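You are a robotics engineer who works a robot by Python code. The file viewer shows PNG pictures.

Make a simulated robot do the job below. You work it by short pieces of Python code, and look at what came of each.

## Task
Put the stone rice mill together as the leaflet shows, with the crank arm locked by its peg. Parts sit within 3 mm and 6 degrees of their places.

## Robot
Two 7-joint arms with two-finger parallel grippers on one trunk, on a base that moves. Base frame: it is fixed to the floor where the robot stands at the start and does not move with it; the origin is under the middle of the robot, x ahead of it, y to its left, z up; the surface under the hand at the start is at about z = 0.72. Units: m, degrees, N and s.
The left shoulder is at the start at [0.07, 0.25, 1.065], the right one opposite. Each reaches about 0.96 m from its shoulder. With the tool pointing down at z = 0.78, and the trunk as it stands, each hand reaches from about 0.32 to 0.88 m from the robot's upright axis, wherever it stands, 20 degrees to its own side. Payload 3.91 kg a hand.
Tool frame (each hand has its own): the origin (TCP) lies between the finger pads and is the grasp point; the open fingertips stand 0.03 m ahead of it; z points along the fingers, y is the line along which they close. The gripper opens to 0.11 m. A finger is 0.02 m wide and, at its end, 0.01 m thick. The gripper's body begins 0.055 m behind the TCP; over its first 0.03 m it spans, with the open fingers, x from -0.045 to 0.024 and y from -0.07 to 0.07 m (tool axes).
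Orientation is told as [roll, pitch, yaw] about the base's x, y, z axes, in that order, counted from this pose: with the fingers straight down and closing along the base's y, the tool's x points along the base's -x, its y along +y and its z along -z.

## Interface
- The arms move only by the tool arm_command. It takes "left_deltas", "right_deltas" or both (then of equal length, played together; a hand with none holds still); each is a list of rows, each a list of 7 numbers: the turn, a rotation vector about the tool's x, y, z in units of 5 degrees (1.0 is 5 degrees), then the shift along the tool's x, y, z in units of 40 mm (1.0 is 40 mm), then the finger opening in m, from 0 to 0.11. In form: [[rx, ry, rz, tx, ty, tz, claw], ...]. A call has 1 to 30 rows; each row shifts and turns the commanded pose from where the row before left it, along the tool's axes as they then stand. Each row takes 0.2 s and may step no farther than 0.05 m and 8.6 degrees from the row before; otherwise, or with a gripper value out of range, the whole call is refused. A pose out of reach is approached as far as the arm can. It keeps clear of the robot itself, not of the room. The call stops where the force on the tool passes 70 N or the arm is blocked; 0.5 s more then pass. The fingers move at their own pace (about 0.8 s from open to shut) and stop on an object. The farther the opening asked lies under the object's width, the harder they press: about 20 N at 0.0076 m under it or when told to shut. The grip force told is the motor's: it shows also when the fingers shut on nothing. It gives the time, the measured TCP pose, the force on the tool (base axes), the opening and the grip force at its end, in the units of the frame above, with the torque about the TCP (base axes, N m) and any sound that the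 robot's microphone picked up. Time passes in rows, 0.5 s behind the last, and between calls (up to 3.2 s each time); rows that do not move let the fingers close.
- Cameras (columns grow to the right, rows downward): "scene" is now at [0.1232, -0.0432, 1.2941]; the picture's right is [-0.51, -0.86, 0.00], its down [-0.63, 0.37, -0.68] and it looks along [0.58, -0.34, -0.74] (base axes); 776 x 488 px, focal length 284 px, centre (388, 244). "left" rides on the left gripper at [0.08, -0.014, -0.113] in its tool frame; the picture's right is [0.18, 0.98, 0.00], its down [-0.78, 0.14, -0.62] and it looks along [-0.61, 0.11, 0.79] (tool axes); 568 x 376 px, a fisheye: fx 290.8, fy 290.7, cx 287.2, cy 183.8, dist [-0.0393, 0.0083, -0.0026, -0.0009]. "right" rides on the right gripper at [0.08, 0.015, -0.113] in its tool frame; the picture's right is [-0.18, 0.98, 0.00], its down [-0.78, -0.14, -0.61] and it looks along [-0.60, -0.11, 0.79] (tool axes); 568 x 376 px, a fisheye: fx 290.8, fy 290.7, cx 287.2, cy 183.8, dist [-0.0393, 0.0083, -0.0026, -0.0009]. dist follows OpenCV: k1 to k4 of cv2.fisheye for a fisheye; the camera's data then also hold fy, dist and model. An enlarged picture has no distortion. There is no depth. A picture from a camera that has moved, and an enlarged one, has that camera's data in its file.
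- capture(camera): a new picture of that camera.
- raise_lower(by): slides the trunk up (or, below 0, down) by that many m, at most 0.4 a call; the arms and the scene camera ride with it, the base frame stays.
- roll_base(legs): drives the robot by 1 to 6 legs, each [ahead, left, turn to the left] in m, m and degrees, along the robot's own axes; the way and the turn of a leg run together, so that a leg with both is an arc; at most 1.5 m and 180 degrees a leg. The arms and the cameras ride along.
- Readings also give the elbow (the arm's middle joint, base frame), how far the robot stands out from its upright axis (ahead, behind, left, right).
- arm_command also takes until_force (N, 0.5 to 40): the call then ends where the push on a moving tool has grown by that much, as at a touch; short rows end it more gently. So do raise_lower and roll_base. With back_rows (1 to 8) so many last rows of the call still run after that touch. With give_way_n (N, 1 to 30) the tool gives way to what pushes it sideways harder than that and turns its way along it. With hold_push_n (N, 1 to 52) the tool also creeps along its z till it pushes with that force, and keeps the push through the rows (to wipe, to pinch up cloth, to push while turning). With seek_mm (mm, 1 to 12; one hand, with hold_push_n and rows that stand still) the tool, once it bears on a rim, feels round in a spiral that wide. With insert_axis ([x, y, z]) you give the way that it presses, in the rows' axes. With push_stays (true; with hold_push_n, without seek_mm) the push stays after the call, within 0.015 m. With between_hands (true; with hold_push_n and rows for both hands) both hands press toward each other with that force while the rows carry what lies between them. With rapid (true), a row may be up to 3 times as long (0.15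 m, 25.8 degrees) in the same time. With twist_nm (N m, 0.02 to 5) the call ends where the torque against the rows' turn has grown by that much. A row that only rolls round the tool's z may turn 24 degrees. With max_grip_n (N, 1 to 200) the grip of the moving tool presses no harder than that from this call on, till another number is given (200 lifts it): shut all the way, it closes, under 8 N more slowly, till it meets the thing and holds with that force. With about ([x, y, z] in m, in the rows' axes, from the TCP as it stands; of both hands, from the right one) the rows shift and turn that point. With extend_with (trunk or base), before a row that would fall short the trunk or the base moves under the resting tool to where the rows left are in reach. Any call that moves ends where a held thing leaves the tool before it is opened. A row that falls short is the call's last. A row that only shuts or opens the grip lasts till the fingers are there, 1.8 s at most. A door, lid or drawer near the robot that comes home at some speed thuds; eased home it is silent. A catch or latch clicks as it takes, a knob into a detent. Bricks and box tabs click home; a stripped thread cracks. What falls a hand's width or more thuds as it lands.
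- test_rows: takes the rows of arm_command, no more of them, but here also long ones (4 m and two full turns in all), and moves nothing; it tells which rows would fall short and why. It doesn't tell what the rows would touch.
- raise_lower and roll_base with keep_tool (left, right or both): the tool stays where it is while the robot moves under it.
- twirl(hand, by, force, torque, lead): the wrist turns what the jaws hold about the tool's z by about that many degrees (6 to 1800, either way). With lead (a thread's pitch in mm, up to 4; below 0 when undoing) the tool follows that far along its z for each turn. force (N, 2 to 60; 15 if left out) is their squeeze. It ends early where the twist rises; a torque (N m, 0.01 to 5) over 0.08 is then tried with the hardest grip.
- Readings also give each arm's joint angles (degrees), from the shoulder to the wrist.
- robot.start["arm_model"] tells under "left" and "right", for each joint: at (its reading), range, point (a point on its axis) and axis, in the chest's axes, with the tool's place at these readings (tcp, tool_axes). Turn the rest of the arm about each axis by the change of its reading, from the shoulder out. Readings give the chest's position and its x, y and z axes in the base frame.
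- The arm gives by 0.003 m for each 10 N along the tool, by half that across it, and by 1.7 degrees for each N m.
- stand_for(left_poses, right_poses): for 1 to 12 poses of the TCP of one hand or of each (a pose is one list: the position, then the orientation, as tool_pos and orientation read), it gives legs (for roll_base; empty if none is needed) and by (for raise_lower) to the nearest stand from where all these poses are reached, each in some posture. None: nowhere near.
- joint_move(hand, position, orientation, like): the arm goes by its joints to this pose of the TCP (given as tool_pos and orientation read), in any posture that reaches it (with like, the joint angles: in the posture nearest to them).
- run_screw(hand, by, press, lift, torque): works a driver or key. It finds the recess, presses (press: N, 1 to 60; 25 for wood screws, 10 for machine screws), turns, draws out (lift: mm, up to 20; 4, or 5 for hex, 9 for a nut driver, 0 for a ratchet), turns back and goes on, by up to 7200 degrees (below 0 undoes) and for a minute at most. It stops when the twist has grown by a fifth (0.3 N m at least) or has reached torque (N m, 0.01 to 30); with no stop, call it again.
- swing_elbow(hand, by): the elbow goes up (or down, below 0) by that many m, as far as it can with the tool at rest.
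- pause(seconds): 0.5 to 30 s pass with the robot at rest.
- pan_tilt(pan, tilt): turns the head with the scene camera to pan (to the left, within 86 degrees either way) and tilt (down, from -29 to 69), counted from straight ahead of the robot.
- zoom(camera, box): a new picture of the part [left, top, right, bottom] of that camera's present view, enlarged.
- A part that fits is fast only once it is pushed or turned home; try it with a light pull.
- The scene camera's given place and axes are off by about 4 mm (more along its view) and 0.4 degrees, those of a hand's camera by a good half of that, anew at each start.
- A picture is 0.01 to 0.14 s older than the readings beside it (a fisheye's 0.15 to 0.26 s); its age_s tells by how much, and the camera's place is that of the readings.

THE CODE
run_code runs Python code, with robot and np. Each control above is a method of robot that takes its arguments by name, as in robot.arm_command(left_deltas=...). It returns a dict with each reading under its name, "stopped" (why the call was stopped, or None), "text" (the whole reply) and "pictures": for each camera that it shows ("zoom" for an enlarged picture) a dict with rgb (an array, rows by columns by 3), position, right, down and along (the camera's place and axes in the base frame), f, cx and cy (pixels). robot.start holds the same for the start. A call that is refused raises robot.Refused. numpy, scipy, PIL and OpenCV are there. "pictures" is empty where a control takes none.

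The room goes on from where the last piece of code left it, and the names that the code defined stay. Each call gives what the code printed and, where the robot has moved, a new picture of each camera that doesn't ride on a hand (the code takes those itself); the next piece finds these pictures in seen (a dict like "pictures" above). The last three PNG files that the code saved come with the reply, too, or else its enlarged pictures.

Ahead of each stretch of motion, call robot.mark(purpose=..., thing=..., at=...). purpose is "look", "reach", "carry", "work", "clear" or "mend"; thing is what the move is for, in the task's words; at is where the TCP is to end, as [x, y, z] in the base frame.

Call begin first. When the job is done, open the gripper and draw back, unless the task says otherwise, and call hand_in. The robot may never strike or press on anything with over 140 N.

Request:
begin()

```text
The code runs in /workdir/runs/start0.
time: 0.0
left_tool_pos: [0.5012, -0.0193, 1.141]
left_orientation: [0.1, 0.1, 0.0]
left_ft_force: [-0.1, -0.7, 0.5]
left_moment: [-0.02, 0.0, 0.02]
left_finger_gap: 0.1099
left_finger_force: 0.1
left_joint angles: [104.5, 11.7, -66.7, 90.6, -74.2, 115.2, -94.6]
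left_elbow: [0.4501, 0.3106, 1.1726]
right_tool_pos: [0.4256, -0.5484, 1.0971]
right_orientation: [0.2, 0.1, 0.0]
right_ft_force: [0.7, 0.8, -0.3]
right_moment: [-0.01, -0.01, 0.01]
right_finger_gap: 0.1101
right_finger_force: 0.0
right_joint angles: [9.3, 113.1, 5.3, 102.9, 115.9, -98.7, 14.1]
right_elbow: [0.0653, -0.6158, 1.225]
trunk travel left (down, up): [-0.5, 0.44]
robot x, y, heading: [0.0002, 0.0027, 0.0]
stands out: [0.546, 0.29, 0.386, 0.697]
chest position: [0.0026, -0.002, 1.0655]
chest axes: [[1.0, 0.0, -0.0031], [0.0, 1.0, 0.0018], [0.0031, -0.0018, 1.0]]
head pan, tilt: [-30.6, 47.3]
at 0 s; pictures: scene
```

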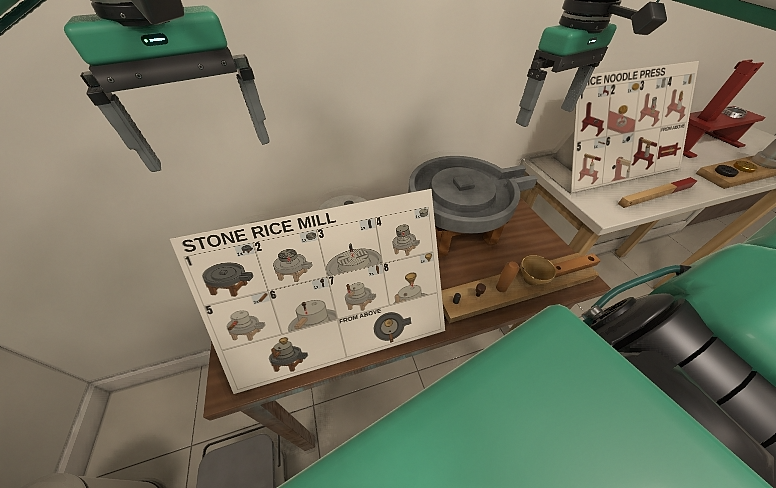

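```python
from PIL import Image
import cv2
def save(p,name,scale=1):
    im=Image.fromarray(np.asarray(p['rgb']).astype(np.uint8))
    if scale!=1: im=im.resize((int(im.width*scale),int(im.height*scale)),Image.LANCZOS)
    im.save(name)
r=robot.zoom(camera='scene',box=[165,185,455,400]); p=r['pictures']['zoom']; print(p['rgb'].shape, {k:v for k,v in p.items() if k!='rgb'}); save(p,'a.png')
r=robot.zoom(camera='scene',box=[400,140,620,340]); save(r['pictures']['zoom'],'b.png')
print(robot.start.keys()); print(robot.start['arm_model'])
```

```text
(488, 776, 3) {'position': array([ 0.1232, -0.0432,  1.2941]), 'right': array([-0.5085, -0.8611,  0.    ]), 'down': array([-0.6347,  0.3748, -0.6758]), 'along': array([ 0.5819, -0.3436, -0.7371]), 'f': 644.9, 'cx': 565.0, 'cy': 133.9, 'age_s': 0.026}
dict_keys(['stopped', 'text', 'time', 'left_tool_pos', 'left_orientation', 'left_ft_force', 'left_moment', 'left_finger_gap', 'left_finger_force', 'left_joint angles', 'left_elbow', 'right_tool_pos', 'right_orientation', 'right_ft_force', 'right_moment', 'right_finger_gap', 'right_finger_force', 'right_joint angles', 'right_elbow', 'trunk travel left (down, up)', 'robot x, y, heading', 'stands out', 'chest position', 'chest axes', 'head pan, tilt', 'pictures', 'arm_model'])
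{'left': {'at': [104.46, 11.68, -66.74, 90.56, -74.17, 115.17, -94.63], 'range': [[-66.0, 170.0], [-23.0, 147.0], [-147.0, 147.0], [2.0, 144.0], [-164.0, 164.0], [-115.0, 115.0], [-172.0, 172.0]], 'point': [[0.0667, 0.1764, 0.0002], [0.0667, 0.252, 0.0001], [0.1804, 0.2763, 0.0297], [0.4473, 0.3151, 0.1075], [0.4746, 0.2123, 0.1633], [0.4925, -0.0143, 0.271], [0.4927, -0.0145, 0.216]], 'axis': [[0.0, -1.0, 0.0018], [-0.2527, 0.0018, 0.9675], [-0.9475, -0.2028, -0.2471], [0.3095, -0.3883, -0.868], [-0.0708, 0.9009, -0.4282], [0.9967, 0.0808, 0.005], [-0.0052, 0.0027, 1.0]], 'slides': [False, False, False, False, False, False, False], 'tcp': [0.4934, -0.0148, 0.081], 'tool_axes': [[-1.0, 0.0, -0.0052], [0.0, 1.0, -0.0027], [0.0052, -0.0027, -1.0]]}, 'right': {'at': [9.34, 113.09, 5.34, 102.94, 115.86, -98.68, 14.14], 'range': [[-66.0, 170.0], [-23.0, 147.0], [-147.0, 147.0], [2.0, 144.0], [-164.0, 164.0], [-115.0, 115.0], [-172.0, 172.0]], 'point': [[0.0667, -0.1724, 0.0009], [0.0667, -0.248, 0.001], [0.0589, -0.3583, 0.0476], [0.0601, -0.615, 0.1614], [0.1765, -0.6041, 0.1885], [0.4175, -0.5432, 0.2277], [0.4178, -0.5433, 0.1727]], 'axis': [[0.0, -1.0, 0.0018], [-0.9862, -0.0003, -0.1653], [-0.0648, -0.9192, 0.3885], [-0.2433, 0.3921, 0.8872], [0.9577, 0.2419, 0.1557], [0.2443, -0.9697, 0.004], [0.0056, -0.0027, -1.0]], 'slides': [False, False, False, False, False, False, False], 'tcp': [0.4186, -0.5437, 0.0377], 'tool_axes': [[-1.0, 0.0001, -0.0056], [0.0001, 1.0, -0.0027], [0.0056, -0.0027, -1.0]]}}
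at 0 s; pictures: a.png, b.png
```

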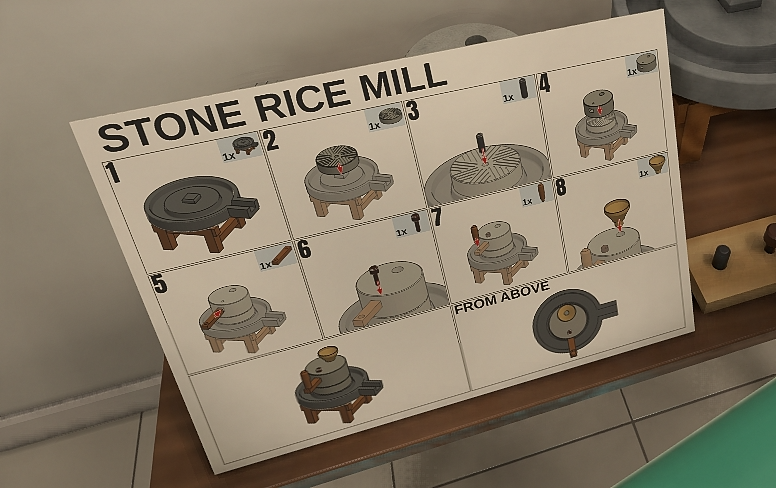

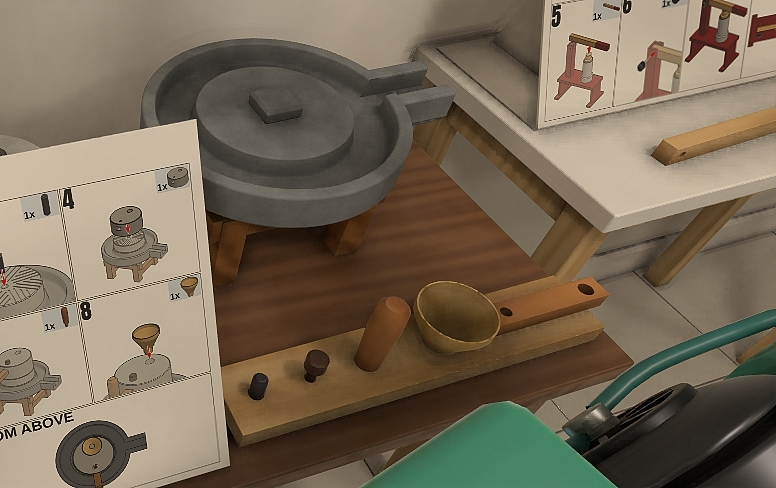

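```python
def Z(cam,box,name):
    r=robot.zoom(camera=cam,box=box); p=r['pictures']['zoom']; save(p,name); return p
Z('scene',[180,225,325,315],'a.png')
Z('scene',[305,200,450,290],'b.png')
Z('scene',[200,280,345,385],'c.png')
```

```text
at 0 s; pictures: a.png, b.png, c.png
```

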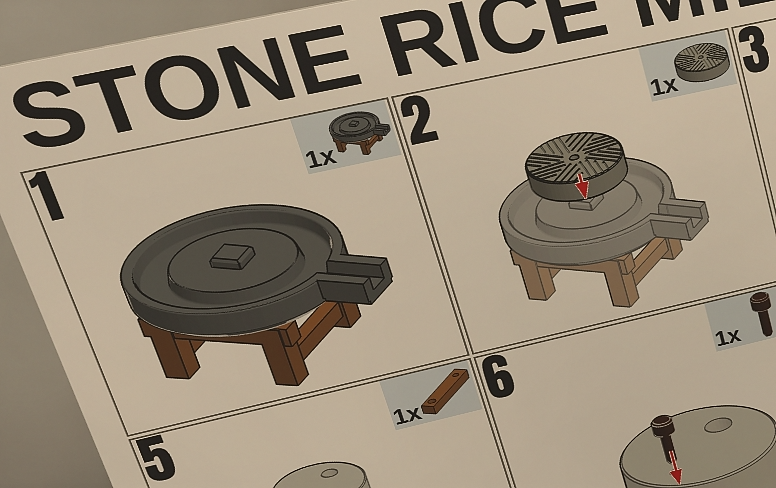

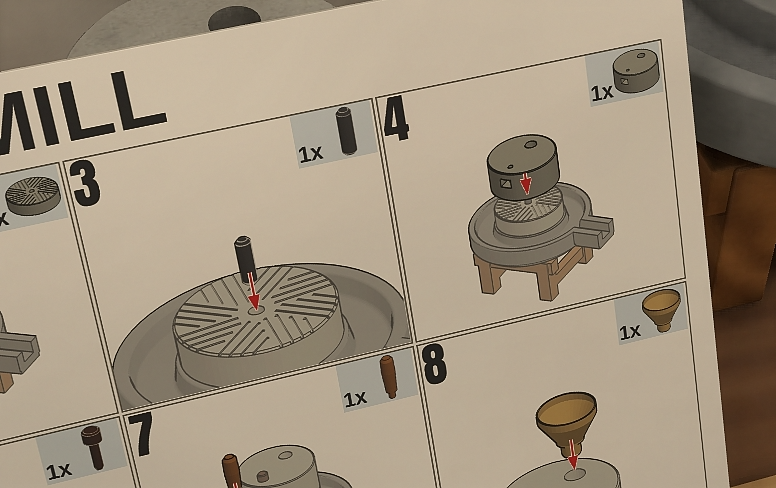

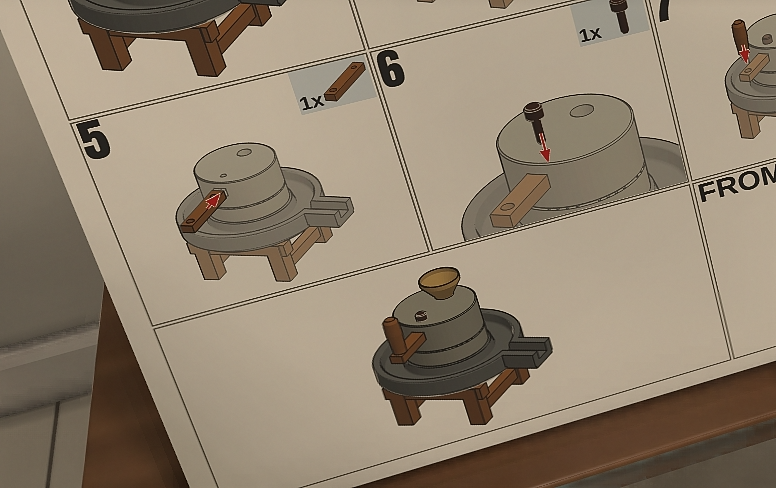

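```python
Z('scene',[320,255,455,350],'a.png')
for c,n in (('left','b.png'),('right','c.png')):
    r=robot.capture(camera=c); p=r['pictures'][c]; save(p,n,1.5); print({k:v for k,v in p.items() if k!='rgb'})
```

```text
{'position': array([ 0.4199, -0.0348,  1.257 ]), 'right': array([-1.779e-01,  9.841e-01,  3.000e-04]), 'down': array([0.7758, 0.1401, 0.6152]), 'along': array([ 0.6053,  0.1097, -0.7883]), 'f': 290.8, 'cx': 287.2, 'cy': 183.8, 'fy': 290.7, 'dist': array([-0.0393,  0.0083, -0.0026, -0.0009]), 'model': 'fisheye', 'age_s': 0.173}
{'position': array([ 0.3453, -0.5336,  1.2098]), 'right': array([0.1792, 0.9838, 0.0024]), 'down': array([ 0.7764, -0.1429,  0.6137]), 'along': array([ 0.6042, -0.1082, -0.7894]), 'f': 290.8, 'cx': 287.2, 'cy': 183.8, 'fy': 290.7, 'dist': array([-0.0393,  0.0083, -0.0026, -0.0009]), 'model': 'fisheye', 'age_s': 0.228}
at 0 s; pictures: a.png, b.png, c.png
```

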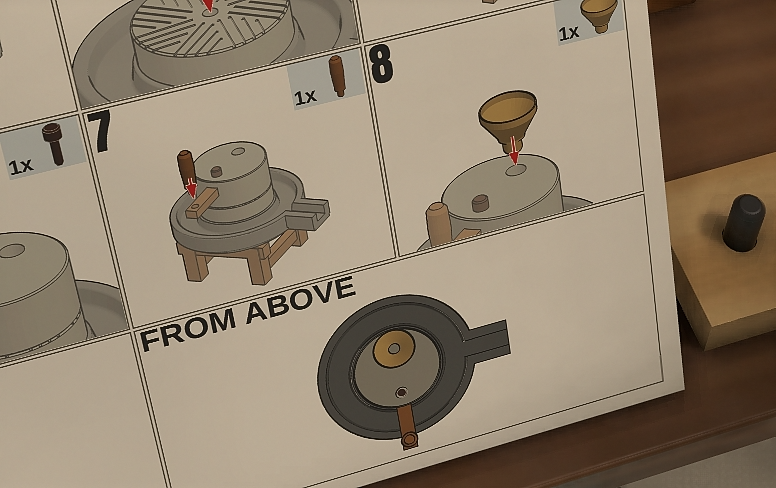

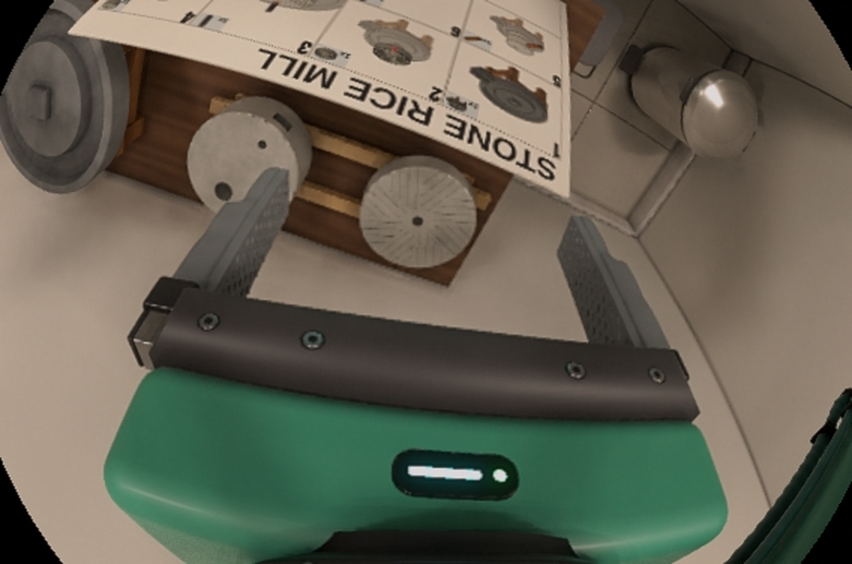

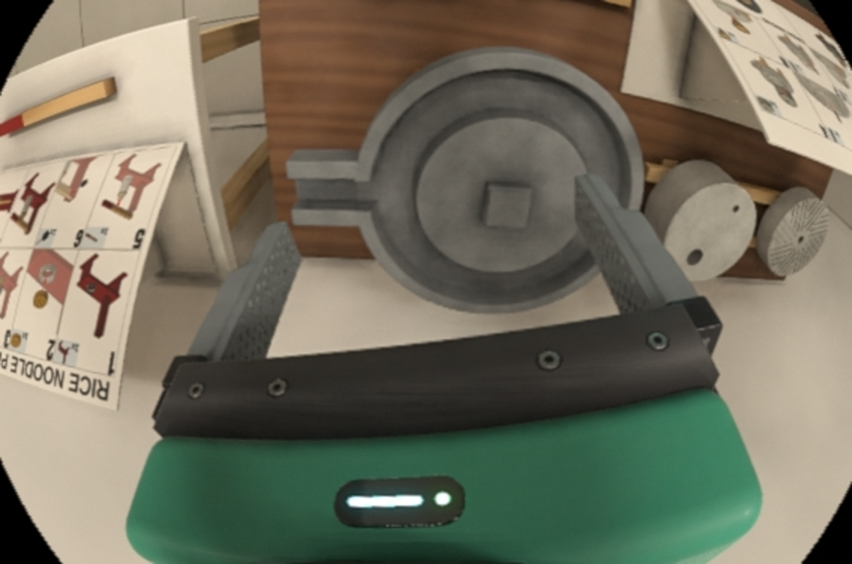

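```python
def info(p): return {k:(np.round(v,4).tolist() if isinstance(v,np.ndarray) else v) for k,v in p.items() if k!='rgb'}
pL1=Z('left',[110,50,340,200],'a.png'); print(info(pL1), pL1['rgb'].shape)
pR1=Z('right',[180,20,440,220],'b.png'); print(info(pR1))
pR2=Z('right',[410,85,568,205],'c.png'); print(info(pR2))
```

```text
{'position': [0.4199, -0.0348, 1.257], 'right': [-0.1779, 0.9841, 0.0003], 'down': [0.7758, 0.1401, 0.6152], 'along': [0.6053, 0.1097, -0.7883], 'f': 573.4, 'cx': 453.0, 'cy': 436.3, 'age_s': 0.173} (568, 568, 3)
{'position': [0.3453, -0.5336, 1.2098], 'right': [0.1792, 0.9838, 0.0024], 'down': [0.7764, -0.1429, 0.6137], 'along': [0.6042, -0.1082, -0.7894], 'f': 501.4, 'cx': 224.1, 'cy': 432.9, 'age_s': 0.228}
{'position': [0.3453, -0.5336, 1.2098], 'right': [0.1792, 0.9838, 0.0024], 'down': [0.7764, -0.1429, 0.6137], 'along': [0.6042, -0.1082, -0.7894], 'f': 453.8, 'cx': -206.2, 'cy': 393.2, 'age_s': 0.228}
at 0 s; pictures: a.png, b.png, c.png
```

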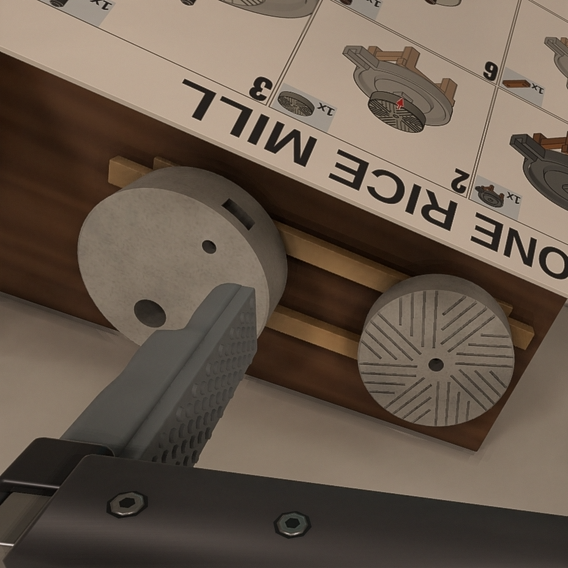

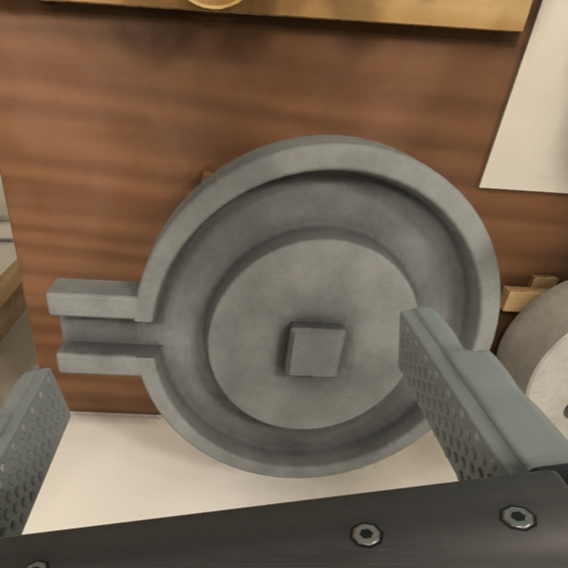

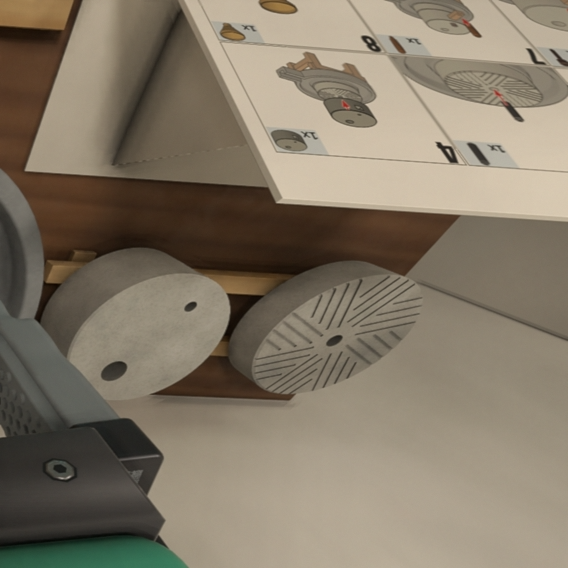

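```python
def ray(p,u,v):
    if p.get('model')=='fisheye':
        K=np.array([[p['f'],0,p['cx']],[0,p['fy'],p['cy']],[0,0,1.]])
        xy=cv2.fisheye.undistortPoints(np.array([[[u,v]]],float),K,np.array(p['dist'],float)).ravel()
    else:
        xy=[(u-p['cx'])/p['f'],(v-p['cy'])/p['f']]
    d=np.array(p['along'])+xy[0]*np.array(p['right'])+xy[1]*np.array(p['down'])
    return np.array(p['position'],float),d/np.linalg.norm(d)
def onz(p,u,v,z):
    o,d=ray(p,u,v); return o+d*(z-o[2])/d[2]
def tri(*obs):
    A=np.zeros((3,3));b=np.zeros(3);rs=[]
    for p,u,v in obs:
        o,d=ray(p,u,v);M=np.eye(3)-np.outer(d,d);A+=M;b+=M@o;rs.append((o,M))
    X=np.linalg.solve(A,b)
    return X,[round(float(np.linalg.norm(M@(X-o))),4) for o,M in rs]
def proj(p,X):
    X=np.atleast_2d(X)-np.array(p['position'])
    c=np.stack([X@np.array(p['right']),X@np.array(p['down']),X@np.array(p['along'])],1)
    if p.get('model')=='fisheye':
        r=np.hypot(c[:,0],c[:,1]);th=np.arctan2(r,c[:,2]);k=p['dist']
        td=th*(1+k[0]*th**2+k[1]*th**4+k[2]*th**6+k[3]*th**8)
        return np.stack([p['cx']+p['f']*td*c[:,0]/r,p['cy']+p['fy']*td*c[:,1]/r],1)
    return np.stack([p['cx']+p['f']*c[:,0]/c[:,2],p['cy']+p['f']*c[:,1]/c[:,2]],1)
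np.set_printoptions(precision=4,suppress=True)
print('lower centre',tri((pL1,436.5,364.5),(pR2,334,341)))
print('peg hole',tri((pL1,209,246.5),(pR2,190.5,306.5)))
print('feed hole',tri((pL1,149.5,313),(pR2,114,370.5)))
pS1=robot.zoom(camera='scene',box=[400,140,620,340])['pictures']['zoom']
print('boss',tri((pS1,276,103),(pR1,315,351)))
for uv in [(359,350),(514,350),(436,426),(436,290)]: print(onz(pL1,*uv,0.775))
```

```text
lower centre (array([ 0.7025, -0.0004,  0.7855]), [0.0026, 0.0026])
peg hole (array([ 0.6107, -0.1938,  0.8149]), [0.0017, 0.0017])
feed hole (array([ 0.6775, -0.2475,  0.8146]), [0.0015, 0.0015])
boss (array([ 0.5309, -0.4997,  0.8836]), [0.0013, 0.0013])
[ 0.7032 -0.0746  0.775 ]
[0.6769 0.071  0.775 ]
[0.7797 0.0122 0.775 ]
[ 0.6303 -0.012   0.775 ]
at 0 s; pictures: 013_zoom.png
```

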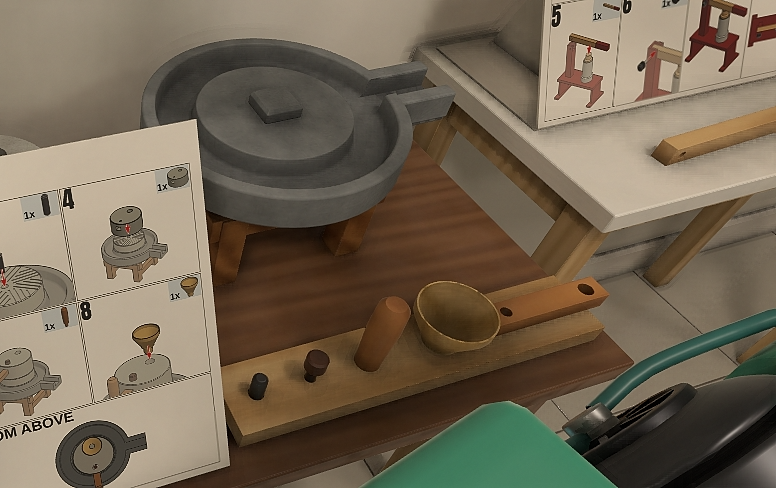

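```python
S0=robot.capture(camera='scene')['pictures']['scene']
L0=robot.capture(camera='left')['pictures']['left']
R0=robot.capture(camera='right')['pictures']['right']
print('table FL',onz(S0,205,418,0.72),'FR',onz(pS1,633,364,0.72), 'right edge',onz(pS1,420,150,0.72))
print('table back-left',onz(pL1,476,450,0.72), onz(pR2,292,400,0.72), tri((pL1,476,450),(pR2,292,400)))
print('table back edge',onz(pL1,0,293,0.72),onz(pR1,70,411,0.72),onz(pR1,160,414,0.72))
print('leaflet bottom',onz(S0,234,394,0.72),onz(S0,445,331,0.72))
print('leaflet top R',tri((S0,431,189),(pR2,278,203),(L0,69/1.5,33/1.5)))
print('leaflet top L',tri((S0,170,238),(L0,568/1.5,196/1.5)))
print('leaflet foot',onz(pR2,25,171,0.72),onz(pR1,479,187,0.72))
for uv in [(228,412),(243,447),(604,332),(258,377),(316,360),(393,302),(457,310),(586,289),(505,311)]: print(uv,onz(pS1,*uv,0.75))
save(S0,'a.png',2)
```

```text
table FL [0.3829 0.1766 0.72  ] FR [ 0.1796 -0.6945  0.72  ] right edge [ 0.516  -0.7737  0.72  ]
table back-left [0.848  0.0711 0.72  ] [0.8571 0.0772 0.72  ] (array([0.8482, 0.07  , 0.7245]), [0.003, 0.003])
table back edge [ 0.7345 -0.4353  0.72  ] [ 0.6542 -0.776   0.72  ] [ 0.6779 -0.6713  0.72  ]
leaflet bottom [0.3974 0.1253 0.72  ] [ 0.2968 -0.2874  0.72  ]
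leaflet top R (array([ 0.4447, -0.3191,  0.9843]), [0.0031, 0.0021, 0.0029])
leaflet top L (array([0.5368, 0.086 , 0.9905]), [0.0006, 0.0006])
leaflet foot [ 0.4872 -0.3253  0.72  ] [ 0.4867 -0.3258  0.72  ]
(228, 412) [ 0.3284 -0.3051  0.75  ]
(243, 447) [ 0.2955 -0.2953  0.75  ]
(604, 332) [ 0.2125 -0.6716  0.75  ]
(258, 377) [ 0.3429 -0.3512  0.75  ]
(316, 360) [ 0.3298 -0.4099  0.75  ]
(393, 302) [ 0.3423 -0.5244  0.75  ]
(457, 310) [ 0.3029 -0.5714  0.75  ]
(586, 289) [ 0.2545 -0.7064  0.75  ]
(505, 311) [ 0.2779 -0.6112  0.75  ]
at 0 s; pictures: a.png
```

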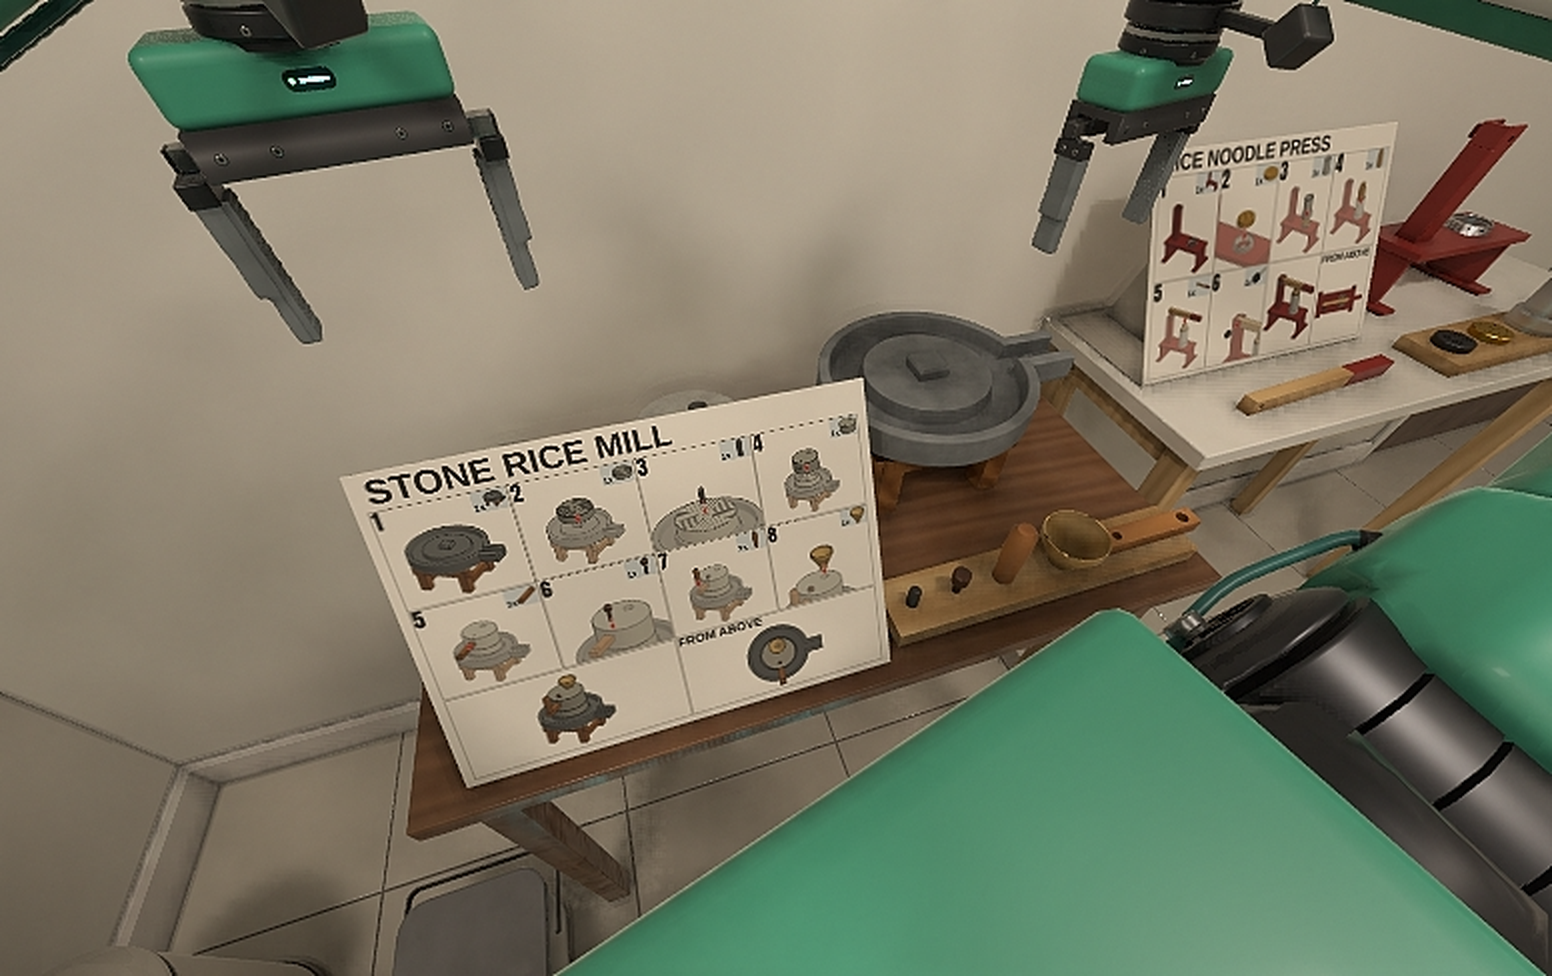

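```python
pL2=Z('left',[232,95,327,190],'a.png')
pS2=Z('scene',[255,228,335,290],'b.png')
pS3=Z('scene',[318,232,390,280],'c.png')
```

```text
at 0 s; pictures: a.png, b.png, c.png
```

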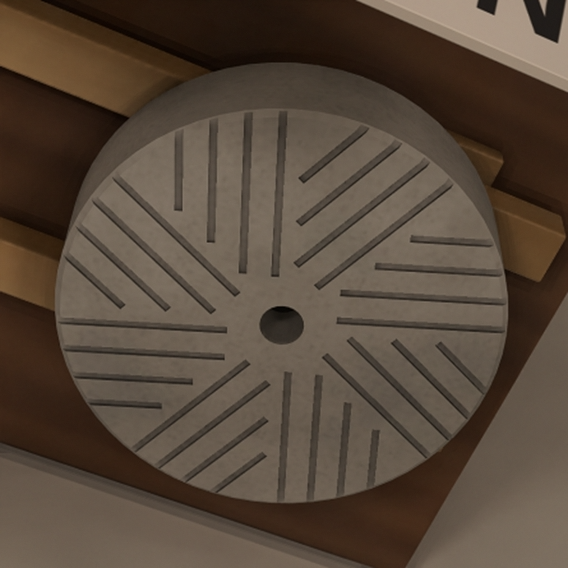

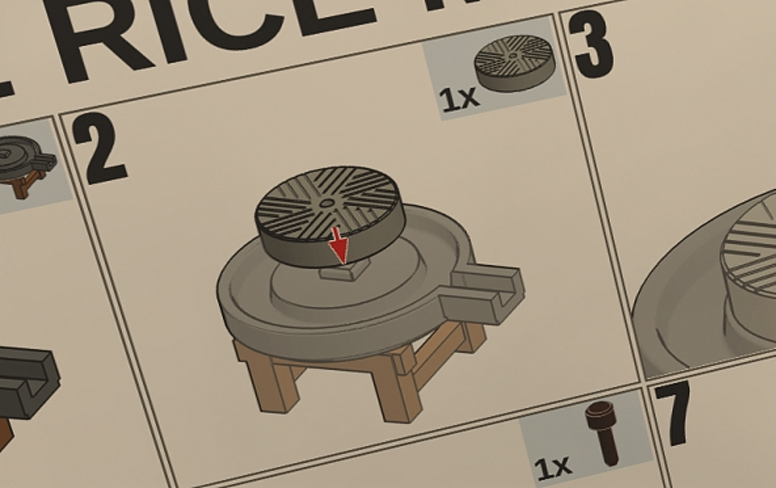

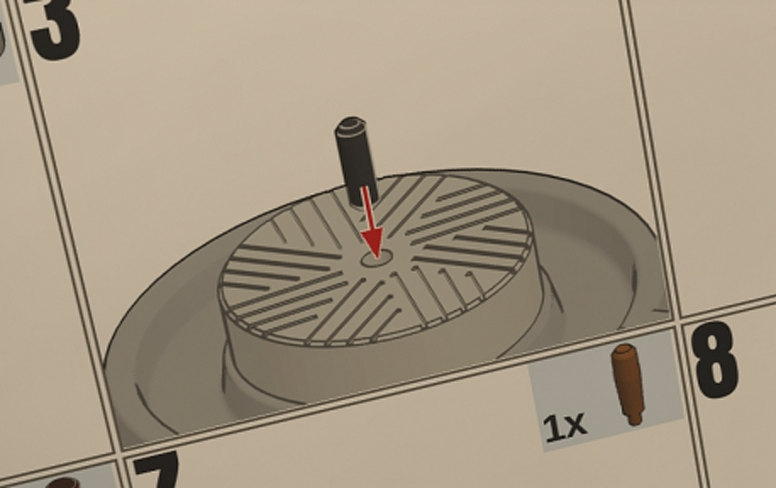

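```python
def ang(a,b): d=b-a; return np.degrees(np.arctan2(d[1],d[0]))
z=0.7855
for a,b in [((283,112),(275,276)),((287,373),(281,501)),((62,321),(226,330)),((338,320),(503,330)),((117,177),(237,294)),((326,356),(429,457)),((450,184),(317,287)),((248,362),(137,447))]:
    A=onz(pL2,*a,z);B=onz(pL2,*b,z);print(A,B,round(ang(A,B),1),round(ang(A,B)%45,1))
z=0.8836
c=[onz(pR1,*uv,z) for uv in [(291,327),(345,329),(337,377),(286,375)]]
print(c,[ (round(ang(c[i],c[(i+1)%4]),1),round(np.linalg.norm(c[i]-c[(i+1)%4]),4)) for i in range(4)])
c=[onz(pS1,*uv,z) for uv in [(249,92),(283,85),(302,107),(266,116)]]
print(c,[ (round(ang(c[i],c[(i+1)%4]),1),round(np.linalg.norm(c[i]-c[(i+1)%4]),4)) for i in range(4)])
pR3=Z('right',[290,85,385,180],'a.png')
pS4=Z('scene',[405,145,535,235],'b.png')
pS5=Z('scene',[440,240,610,330],'c.png')
```

```text
[ 0.6265 -0.012   0.7855] [ 0.6822 -0.0055  0.7855] 6.6 6.6
[0.718  0.0043 0.7855] [0.7714 0.0109 0.7855] 7.0 7.0
[ 0.7112 -0.0717  0.7855] [ 0.705  -0.0182  0.7855] 96.6 6.6
[0.6947 0.0174 0.7855] [0.6888 0.0716 0.7855] 96.2 6.2
[ 0.6567 -0.0591  0.7855] [ 0.691  -0.0166  0.7855] 51.1 6.1
[0.7091 0.016  0.7855] [0.7433 0.0586 0.7855] 51.2 6.2
[0.6407 0.0428 0.7855] [0.6838 0.0085 0.7855] -38.5 6.5
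[ 0.716  -0.0093  0.7855] [ 0.7572 -0.0421  0.7855] -38.6 6.4
[array([ 0.5101, -0.5147,  0.8836]), array([ 0.5186, -0.4771,  0.8836]), array([ 0.5576, -0.4844,  0.8836]), array([ 0.5489, -0.5223,  0.8836])] [(np.float64(77.3), np.float64(0.0385)), (np.float64(-10.6), np.float64(0.0397)), (np.float64(-103.0), np.float64(0.0389)), (np.float64(168.9), np.float64(0.0395))]
[array([ 0.558 , -0.4883,  0.8836]), array([ 0.5499, -0.5266,  0.8836]), array([ 0.5109, -0.5172,  0.8836]), array([ 0.5176, -0.4765,  0.8836])] [(np.float64(-101.9), np.float64(0.0391)), (np.float64(166.5), np.float64(0.0401)), (np.float64(80.6), np.float64(0.0412)), (np.float64(-16.2), np.float64(0.042))]
at 0 s; pictures: a.png, b.png, c.png
```

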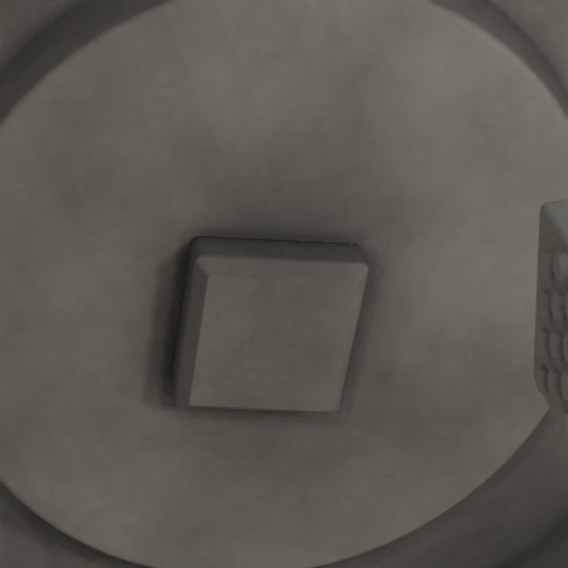

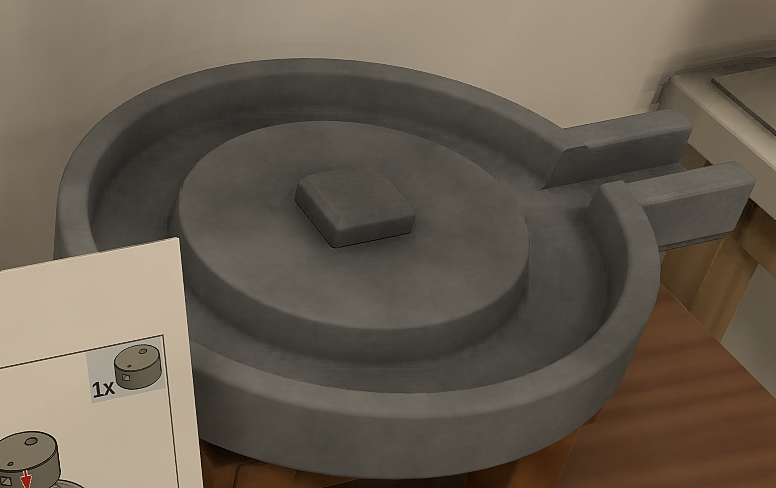

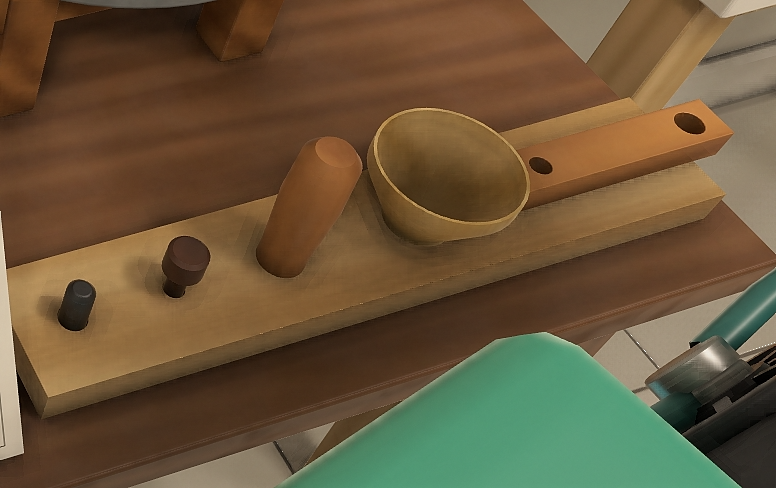

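```python
from scipy.spatial.transform import Rotation as Rot
from scipy.optimize import least_squares
PHI=np.radians(-12.8)
U=np.array([np.cos(PHI),np.sin(PHI),0]);V=np.array([-np.sin(PHI),np.cos(PHI),0]);ZZ=np.array([0,0,1.])
def uv(X): return np.array([X@U,X@V,X[2]])
def W(u,v,z): return u*U+v*V+z*ZZ
for n,px,z in [('wall-floor',(110,392),0),('wall-floor2',(200,367),0),('leg FL foot',(312,448),0),('grey',(268,432),0.05),('grey',(205,445),0.05),('grey',(278,487),0.05),('grey.2',(268,432),0.2),('grey.2',(278,487),0.2),('leg FR',(520,326),0.3),('white tbl corner',(600,233),0.75),('white tbl back',(523,160),0.75),('wall-floor R',(600,258),0)]:
    print(n,uv(onz(S0,*px,z)))
AM=robot.start['arm_model']
def fk(hand,q):
    m=AM[hand];R=np.eye(3);t=np.zeros(3);pts=[]
    for i in range(7):
        a=np.array(m['axis'][i]);a=a/np.linalg.norm(a);p=np.array(m['point'][i])
        pts.append(R@p+t)
        Ri=Rot.from_rotvec(a*np.radians(q[i]-m['at'][i])).as_matrix()
        t=t+R@(p-Ri@p);R=R@Ri
    return R@np.array(m['tcp'])+t, R@np.array(m['tool_axes']).T, np.array(pts)
R_DOWN=np.diag([-1.,1,-1])
def ori2R(o): return Rot.from_euler('xyz',o,degrees=True).as_matrix()@R_DOWN
def R2ori(R): return Rot.from_matrix(R@R_DOWN.T).as_euler('xyz',degrees=True)
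print(fk('left',AM['left']['at']))
print(robot.stand_for(left_poses=[[0.7,0.06,0.78,-15,0,90]],right_poses=[[0.7,-0.06,0.78,15,0,90]]))
Z('left',[380,0,568,170],'a.png');Z('scene',[0,300,400,488],'b.png')
```

```text
wall-floor [0.8146 0.9867 0.    ]
wall-floor2 [0.8103 0.6405 0.    ]
leg FL foot [0.3638 0.2076 0.    ]
grey [0.4532 0.3475 0.05  ]
grey [0.4813 0.565  0.05  ]
grey [0.2823 0.3209 0.05  ]
grey.2 [0.4142 0.3038 0.2   ]
grey.2 [0.2639 0.2805 0.2   ]
leg FR [ 0.4488 -0.6373  0.3   ]
white tbl corner [ 0.4688 -0.7232  0.75  ]
white tbl back [ 0.8448 -0.7492  0.75  ]
wall-floor R [ 0.7702 -1.5362  0.    ]
(array([ 0.4934, -0.0148,  0.081 ]), array([[-1.    ,  0.    ,  0.0052],
       [ 0.    ,  1.    , -0.0027],
       [-0.0052, -0.0027, -1.    ]]), array([[ 0.0667,  0.1764,  0.0002],
       [ 0.0667,  0.252 ,  0.0001],
       [ 0.1804,  0.2763,  0.0297],
       [ 0.4473,  0.3151,  0.1075],
       [ 0.4746,  0.2123,  0.1633],
       [ 0.4925, -0.0143,  0.271 ],
       [ 0.4927, -0.0145,  0.216 ]]))
{'stopped': None, 'text': 'legs: [[0.075, 0.0, 0.0], [0.0, 0.0, 15.0]]\nby: 0.0', 'legs': [[0.075, 0.0, 0.0], [0.0, 0.0, 15.0]], 'by': 0.0, 'pictures': {}}
at 0 s; pictures: scene, a.png, b.png
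```

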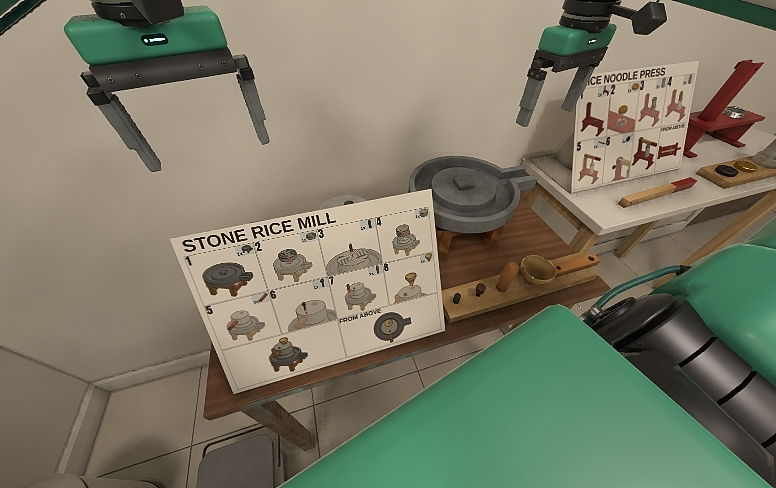

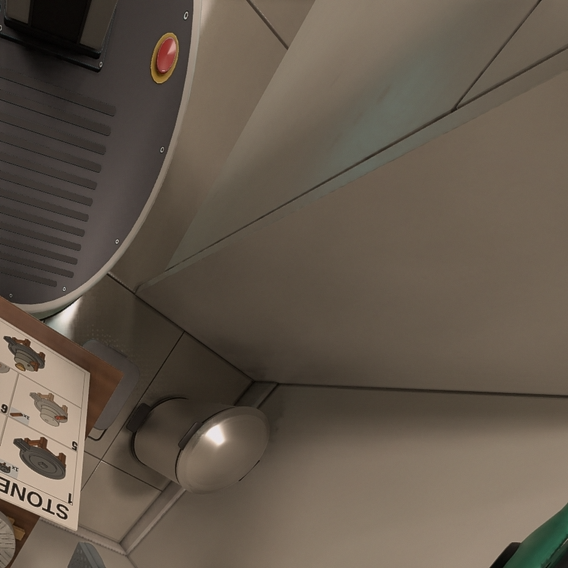

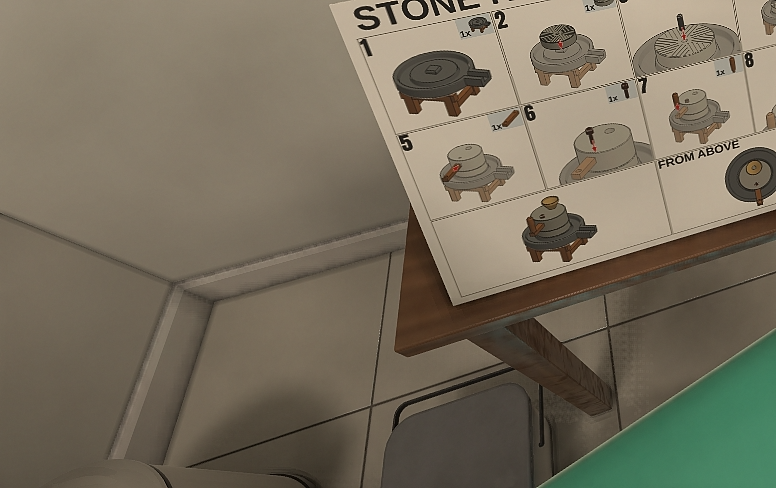

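```python
pL3=Z('left',[380,0,568,170],'a.png');print(info(pL3))
for z in (0.2,0.3):
    print(z,[onz(pL3,*px,z)[:2] for px in [(198,0),(195,60),(180,140),(160,195),(130,250),(90,290),(45,315)]])
print('cab',[uv(onz(pL3,*px,0)) for px in [(140,290),(314,0),(250,380)]])
pR4=Z('right',[0,0,568,120],'b.png');print(info(pR4))
pL4=Z('left',[150,0,568,120],'c.png');print(info(pL4))
```

```text
{'position': [0.4199, -0.0348, 1.257], 'right': [-0.1779, 0.9841, 0.0003], 'down': [0.7758, 0.1401, 0.6152], 'along': [0.6053, 0.1097, -0.7883], 'f': 271.1, 'cx': -13.6, 'cy': 581.2, 'age_s': 0.173}
0.2 [array([-0.1805,  0.2549]), array([-0.1288,  0.2857]), array([-0.0434,  0.3105]), array([0.0301, 0.3083]), array([0.1201, 0.2809]), array([0.204 , 0.2098]), array([0.2719, 0.1055])]
0.3 [array([-0.1237,  0.2275]), array([-0.0769,  0.2554]), array([0.0004, 0.2778]), array([0.067 , 0.2758]), array([0.1485, 0.251 ]), array([0.2244, 0.1866]), array([0.2859, 0.0923])]
cab [array([0.0397, 0.4331, 0.    ]), array([-0.4554,  0.4718,  0.    ]), array([0.0605, 0.975 , 0.    ])]
{'position': [0.3453, -0.5336, 1.2098], 'right': [0.1792, 0.9838, 0.0024], 'down': [0.7764, -0.1429, 0.6137], 'along': [0.6042, -0.1082, -0.7894], 'f': 132.5, 'cx': 283.8, 'cy': 283.8, 'age_s': 0.228}
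{'position': [0.4199, -0.0348, 1.257], 'right': [-0.1779, 0.9841, 0.0003], 'down': [0.7758, 0.1401, 0.6152], 'along': [0.6053, 0.1097, -0.7883], 'f': 205.0, 'cx': 128.0, 'cy': 439.6, 'age_s': 0.173}
at 0 s; pictures: a.png, b.png, c.png
```

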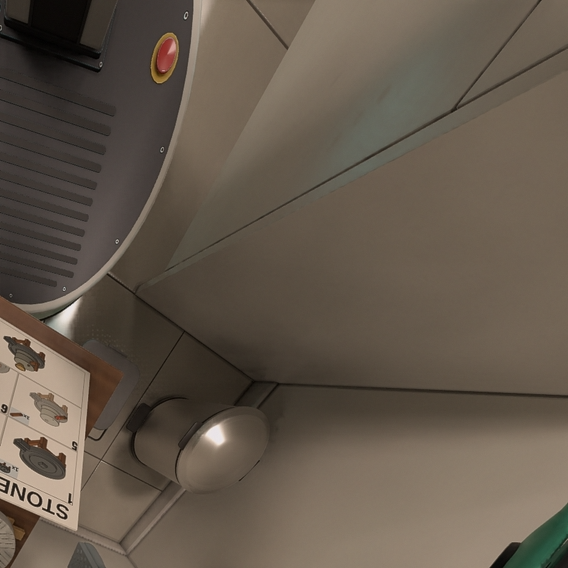

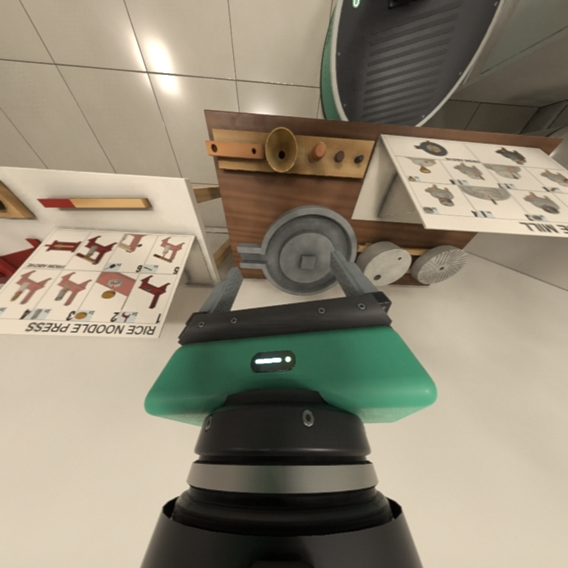

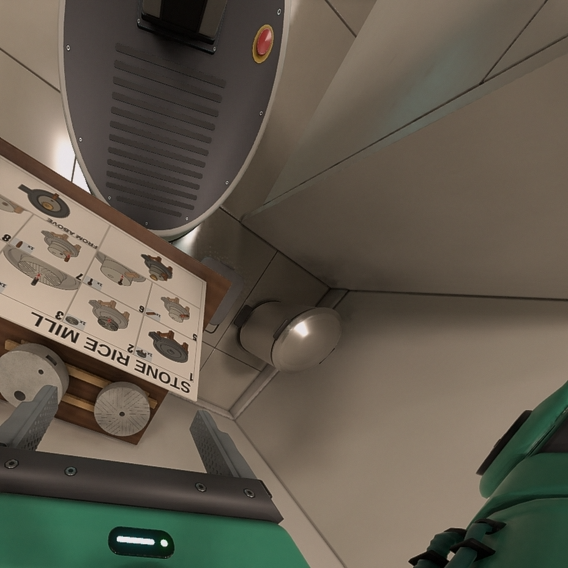

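```python
def Rz(d): return Rot.from_euler('z',d,degrees=True).as_matrix()
def pair(c,yaw,tl=22,tr=15,d=0.048,g=0.11):
    """c: point on the stone's axis at contact height; yaw: heading (deg); d: half distance of contact corners"""
    s=Rz(yaw)@np.array([0,1.,0]);out={}
    for h,sg,t in (('left',1,tl),('right',-1,tr)):
        t=np.radians(t);z=-sg*s*np.sin(t)-ZZ*np.cos(t);x=-s*np.cos(t)+sg*ZZ*np.sin(t);y=np.cross(z,x)
        R=np.stack([x,y,z],1);p=c+sg*s*d-R@np.array([sg*0.01,0,0.03]);out[h]=(p,R)
    return out
def ik(hand,p,R,q0,elb=None):
    lo,hi=np.array(AM[hand]['range']).T
    def f(q):
        t,Rr,P=fk(hand,q)
        r=[*(100*(t-p)),*(20*Rot.from_matrix(Rr@R.T).as_rotvec()),*(0.0005*(q-q0))]
        if elb is not None: r.append(1.0*(P[3][2]-elb))
        return r
    s=least_squares(f,np.clip(q0,lo+1,hi-1),bounds=(lo,hi));t,Rr,P=fk(hand,s.x)
    return s.x,np.linalg.norm(t-p),P
for su,sv,h in [(0.13,-0.11,0.2),(0.15,-0.12,0.2)]:
    print('stand',su,sv,h)
    ch=np.array([su,sv,1.0655+h]);q={k:np.array(AM[k]['at']) for k in AM}
    for n,c,yaw in [('lo up',(0.684,0.158,0.92),-10),('lo',(0.684,0.158,0.765),-10),('up',(0.684,-0.073,0.78),-13),('pl',(0.63,-0.367,0.90),16),('pl2',(0.63,-0.367,1.0),13)]:
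        P=pair(np.array(c),yaw)
        for k in P:
            q[k],e,pts=ik(k,P[k][0]-ch,P[k][1],q[k],elb=-0.02);pts=pts+ch
            a,b=pts[3],pts[5];ts=np.linspace(0,1,30)[:,None];seg=a+(b-a)*ts
            cl=np.min(np.sqrt((seg[:,0]-0.505)**2+(seg[:,2]-0.99)**2+np.maximum(0,abs(seg[:,1])-0.21)**2))
            print(n,k,np.round(q[k]),round(e,4),'elbow',a,'clear',round(cl,3))
r=robot.test_rows(left_deltas=[[0,0,-18,0,0,2,0.11]]);print(r)
```

```text
stand 0.13 -0.11 0.2
lo up left [  85.   60. -105.   94.  -72.   63.  -74.] 0.0 elbow [0.4105 0.4797 1.2415] clear 0.244
lo up right [-66. 147.  53. 121.  92. -21.   4.] 0.2601 elbow [ 0.5156 -0.5622  1.3971] clear 0.246
lo left [  87.   45. -136.   81.  -49.   38.  -93.] 0.0 elbow [0.4866 0.4167 1.2363] clear 0.192
lo right [-66. 147.  42. 122.  82. -14.   8.] 0.3496 elbow [ 0.5155 -0.5644  1.3938] clear 0.202
up left [  89.   22. -136.   84.  -55.   30.  -66.] 0.0 elbow [0.573  0.2777 1.2465] clear 0.181
up right [-66. 147.  31. 118.  85. -14.   2.] 0.186 elbow [ 0.5149 -0.5669  1.3911] clear 0.201
pl left [  88.   -2. -113.   91. -102.   46.   26.] 0.0 elbow [0.5953 0.1075 1.2471] clear 0.142
pl right [-66. 132.  30. 104. 119. -41. -77.] 0.0 elbow [ 0.4535 -0.6498  1.3633] clear 0.332
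pl2 left [  88.    2.  -97.   95. -100.   62.   18.] 0.0 elbow [0.5967 0.1367 1.2468] clear 0.231
pl2 right [-66. 119.  50. 109. 110. -62. -66.] 0.0 elbow [ 0.3896 -0.7014  1.3398] clear 0.379
stand 0.15 -0.12 0.2
lo up left [  84.   63. -105.   98.  -73.   63.  -74.] 0.0 elbow [0.4114 0.4811 1.2415] clear 0.244
lo up right [-66. 147.  54. 123.  90. -20.   7.] 0.2645 elbow [ 0.5356 -0.5721  1.3972] clear 0.252
lo left [  87.   49. -135.   84.  -53.   38.  -91.] 0.0 elbow [0.4907 0.4227 1.2368] clear 0.194
lo right [-66. 147.  43. 124.  80. -14.  11.] 0.3536 elbow [ 0.5355 -0.5743  1.3939] clear 0.21
up left [  89.   25. -136.   89.  -61.   29.  -62.] 0.0 elbow [0.586  0.2858 1.2466] clear 0.185
up right [-66. 147.  32. 120.  81. -14.   6.] 0.1879 elbow [ 0.535  -0.5769  1.3911] clear 0.208
pl left [  88.   -1. -113.   95. -106.   47.   30.] 0.0 elbow [0.6159 0.1069 1.2464] clear 0.142
pl right [-66. 130.  31. 108. 114. -41. -72.] 0.0 elbow [ 0.4654 -0.6678  1.3598] clear 0.332
pl2 left [  87.    3.  -97.   99. -101.   62.   21.] 0.0 elbow [0.6167 0.1363 1.2467] clear 0.231
pl2 right [-66. 117.  51. 113. 108. -62. -62.] 0.0 elbow [ 0.4013 -0.7166  1.3362] clear 0.379
{'stopped': None, 'text': 'every row is in reach', 'every row is in reach': '', 'pictures': {}}
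at 0 s; pictures: scene
```

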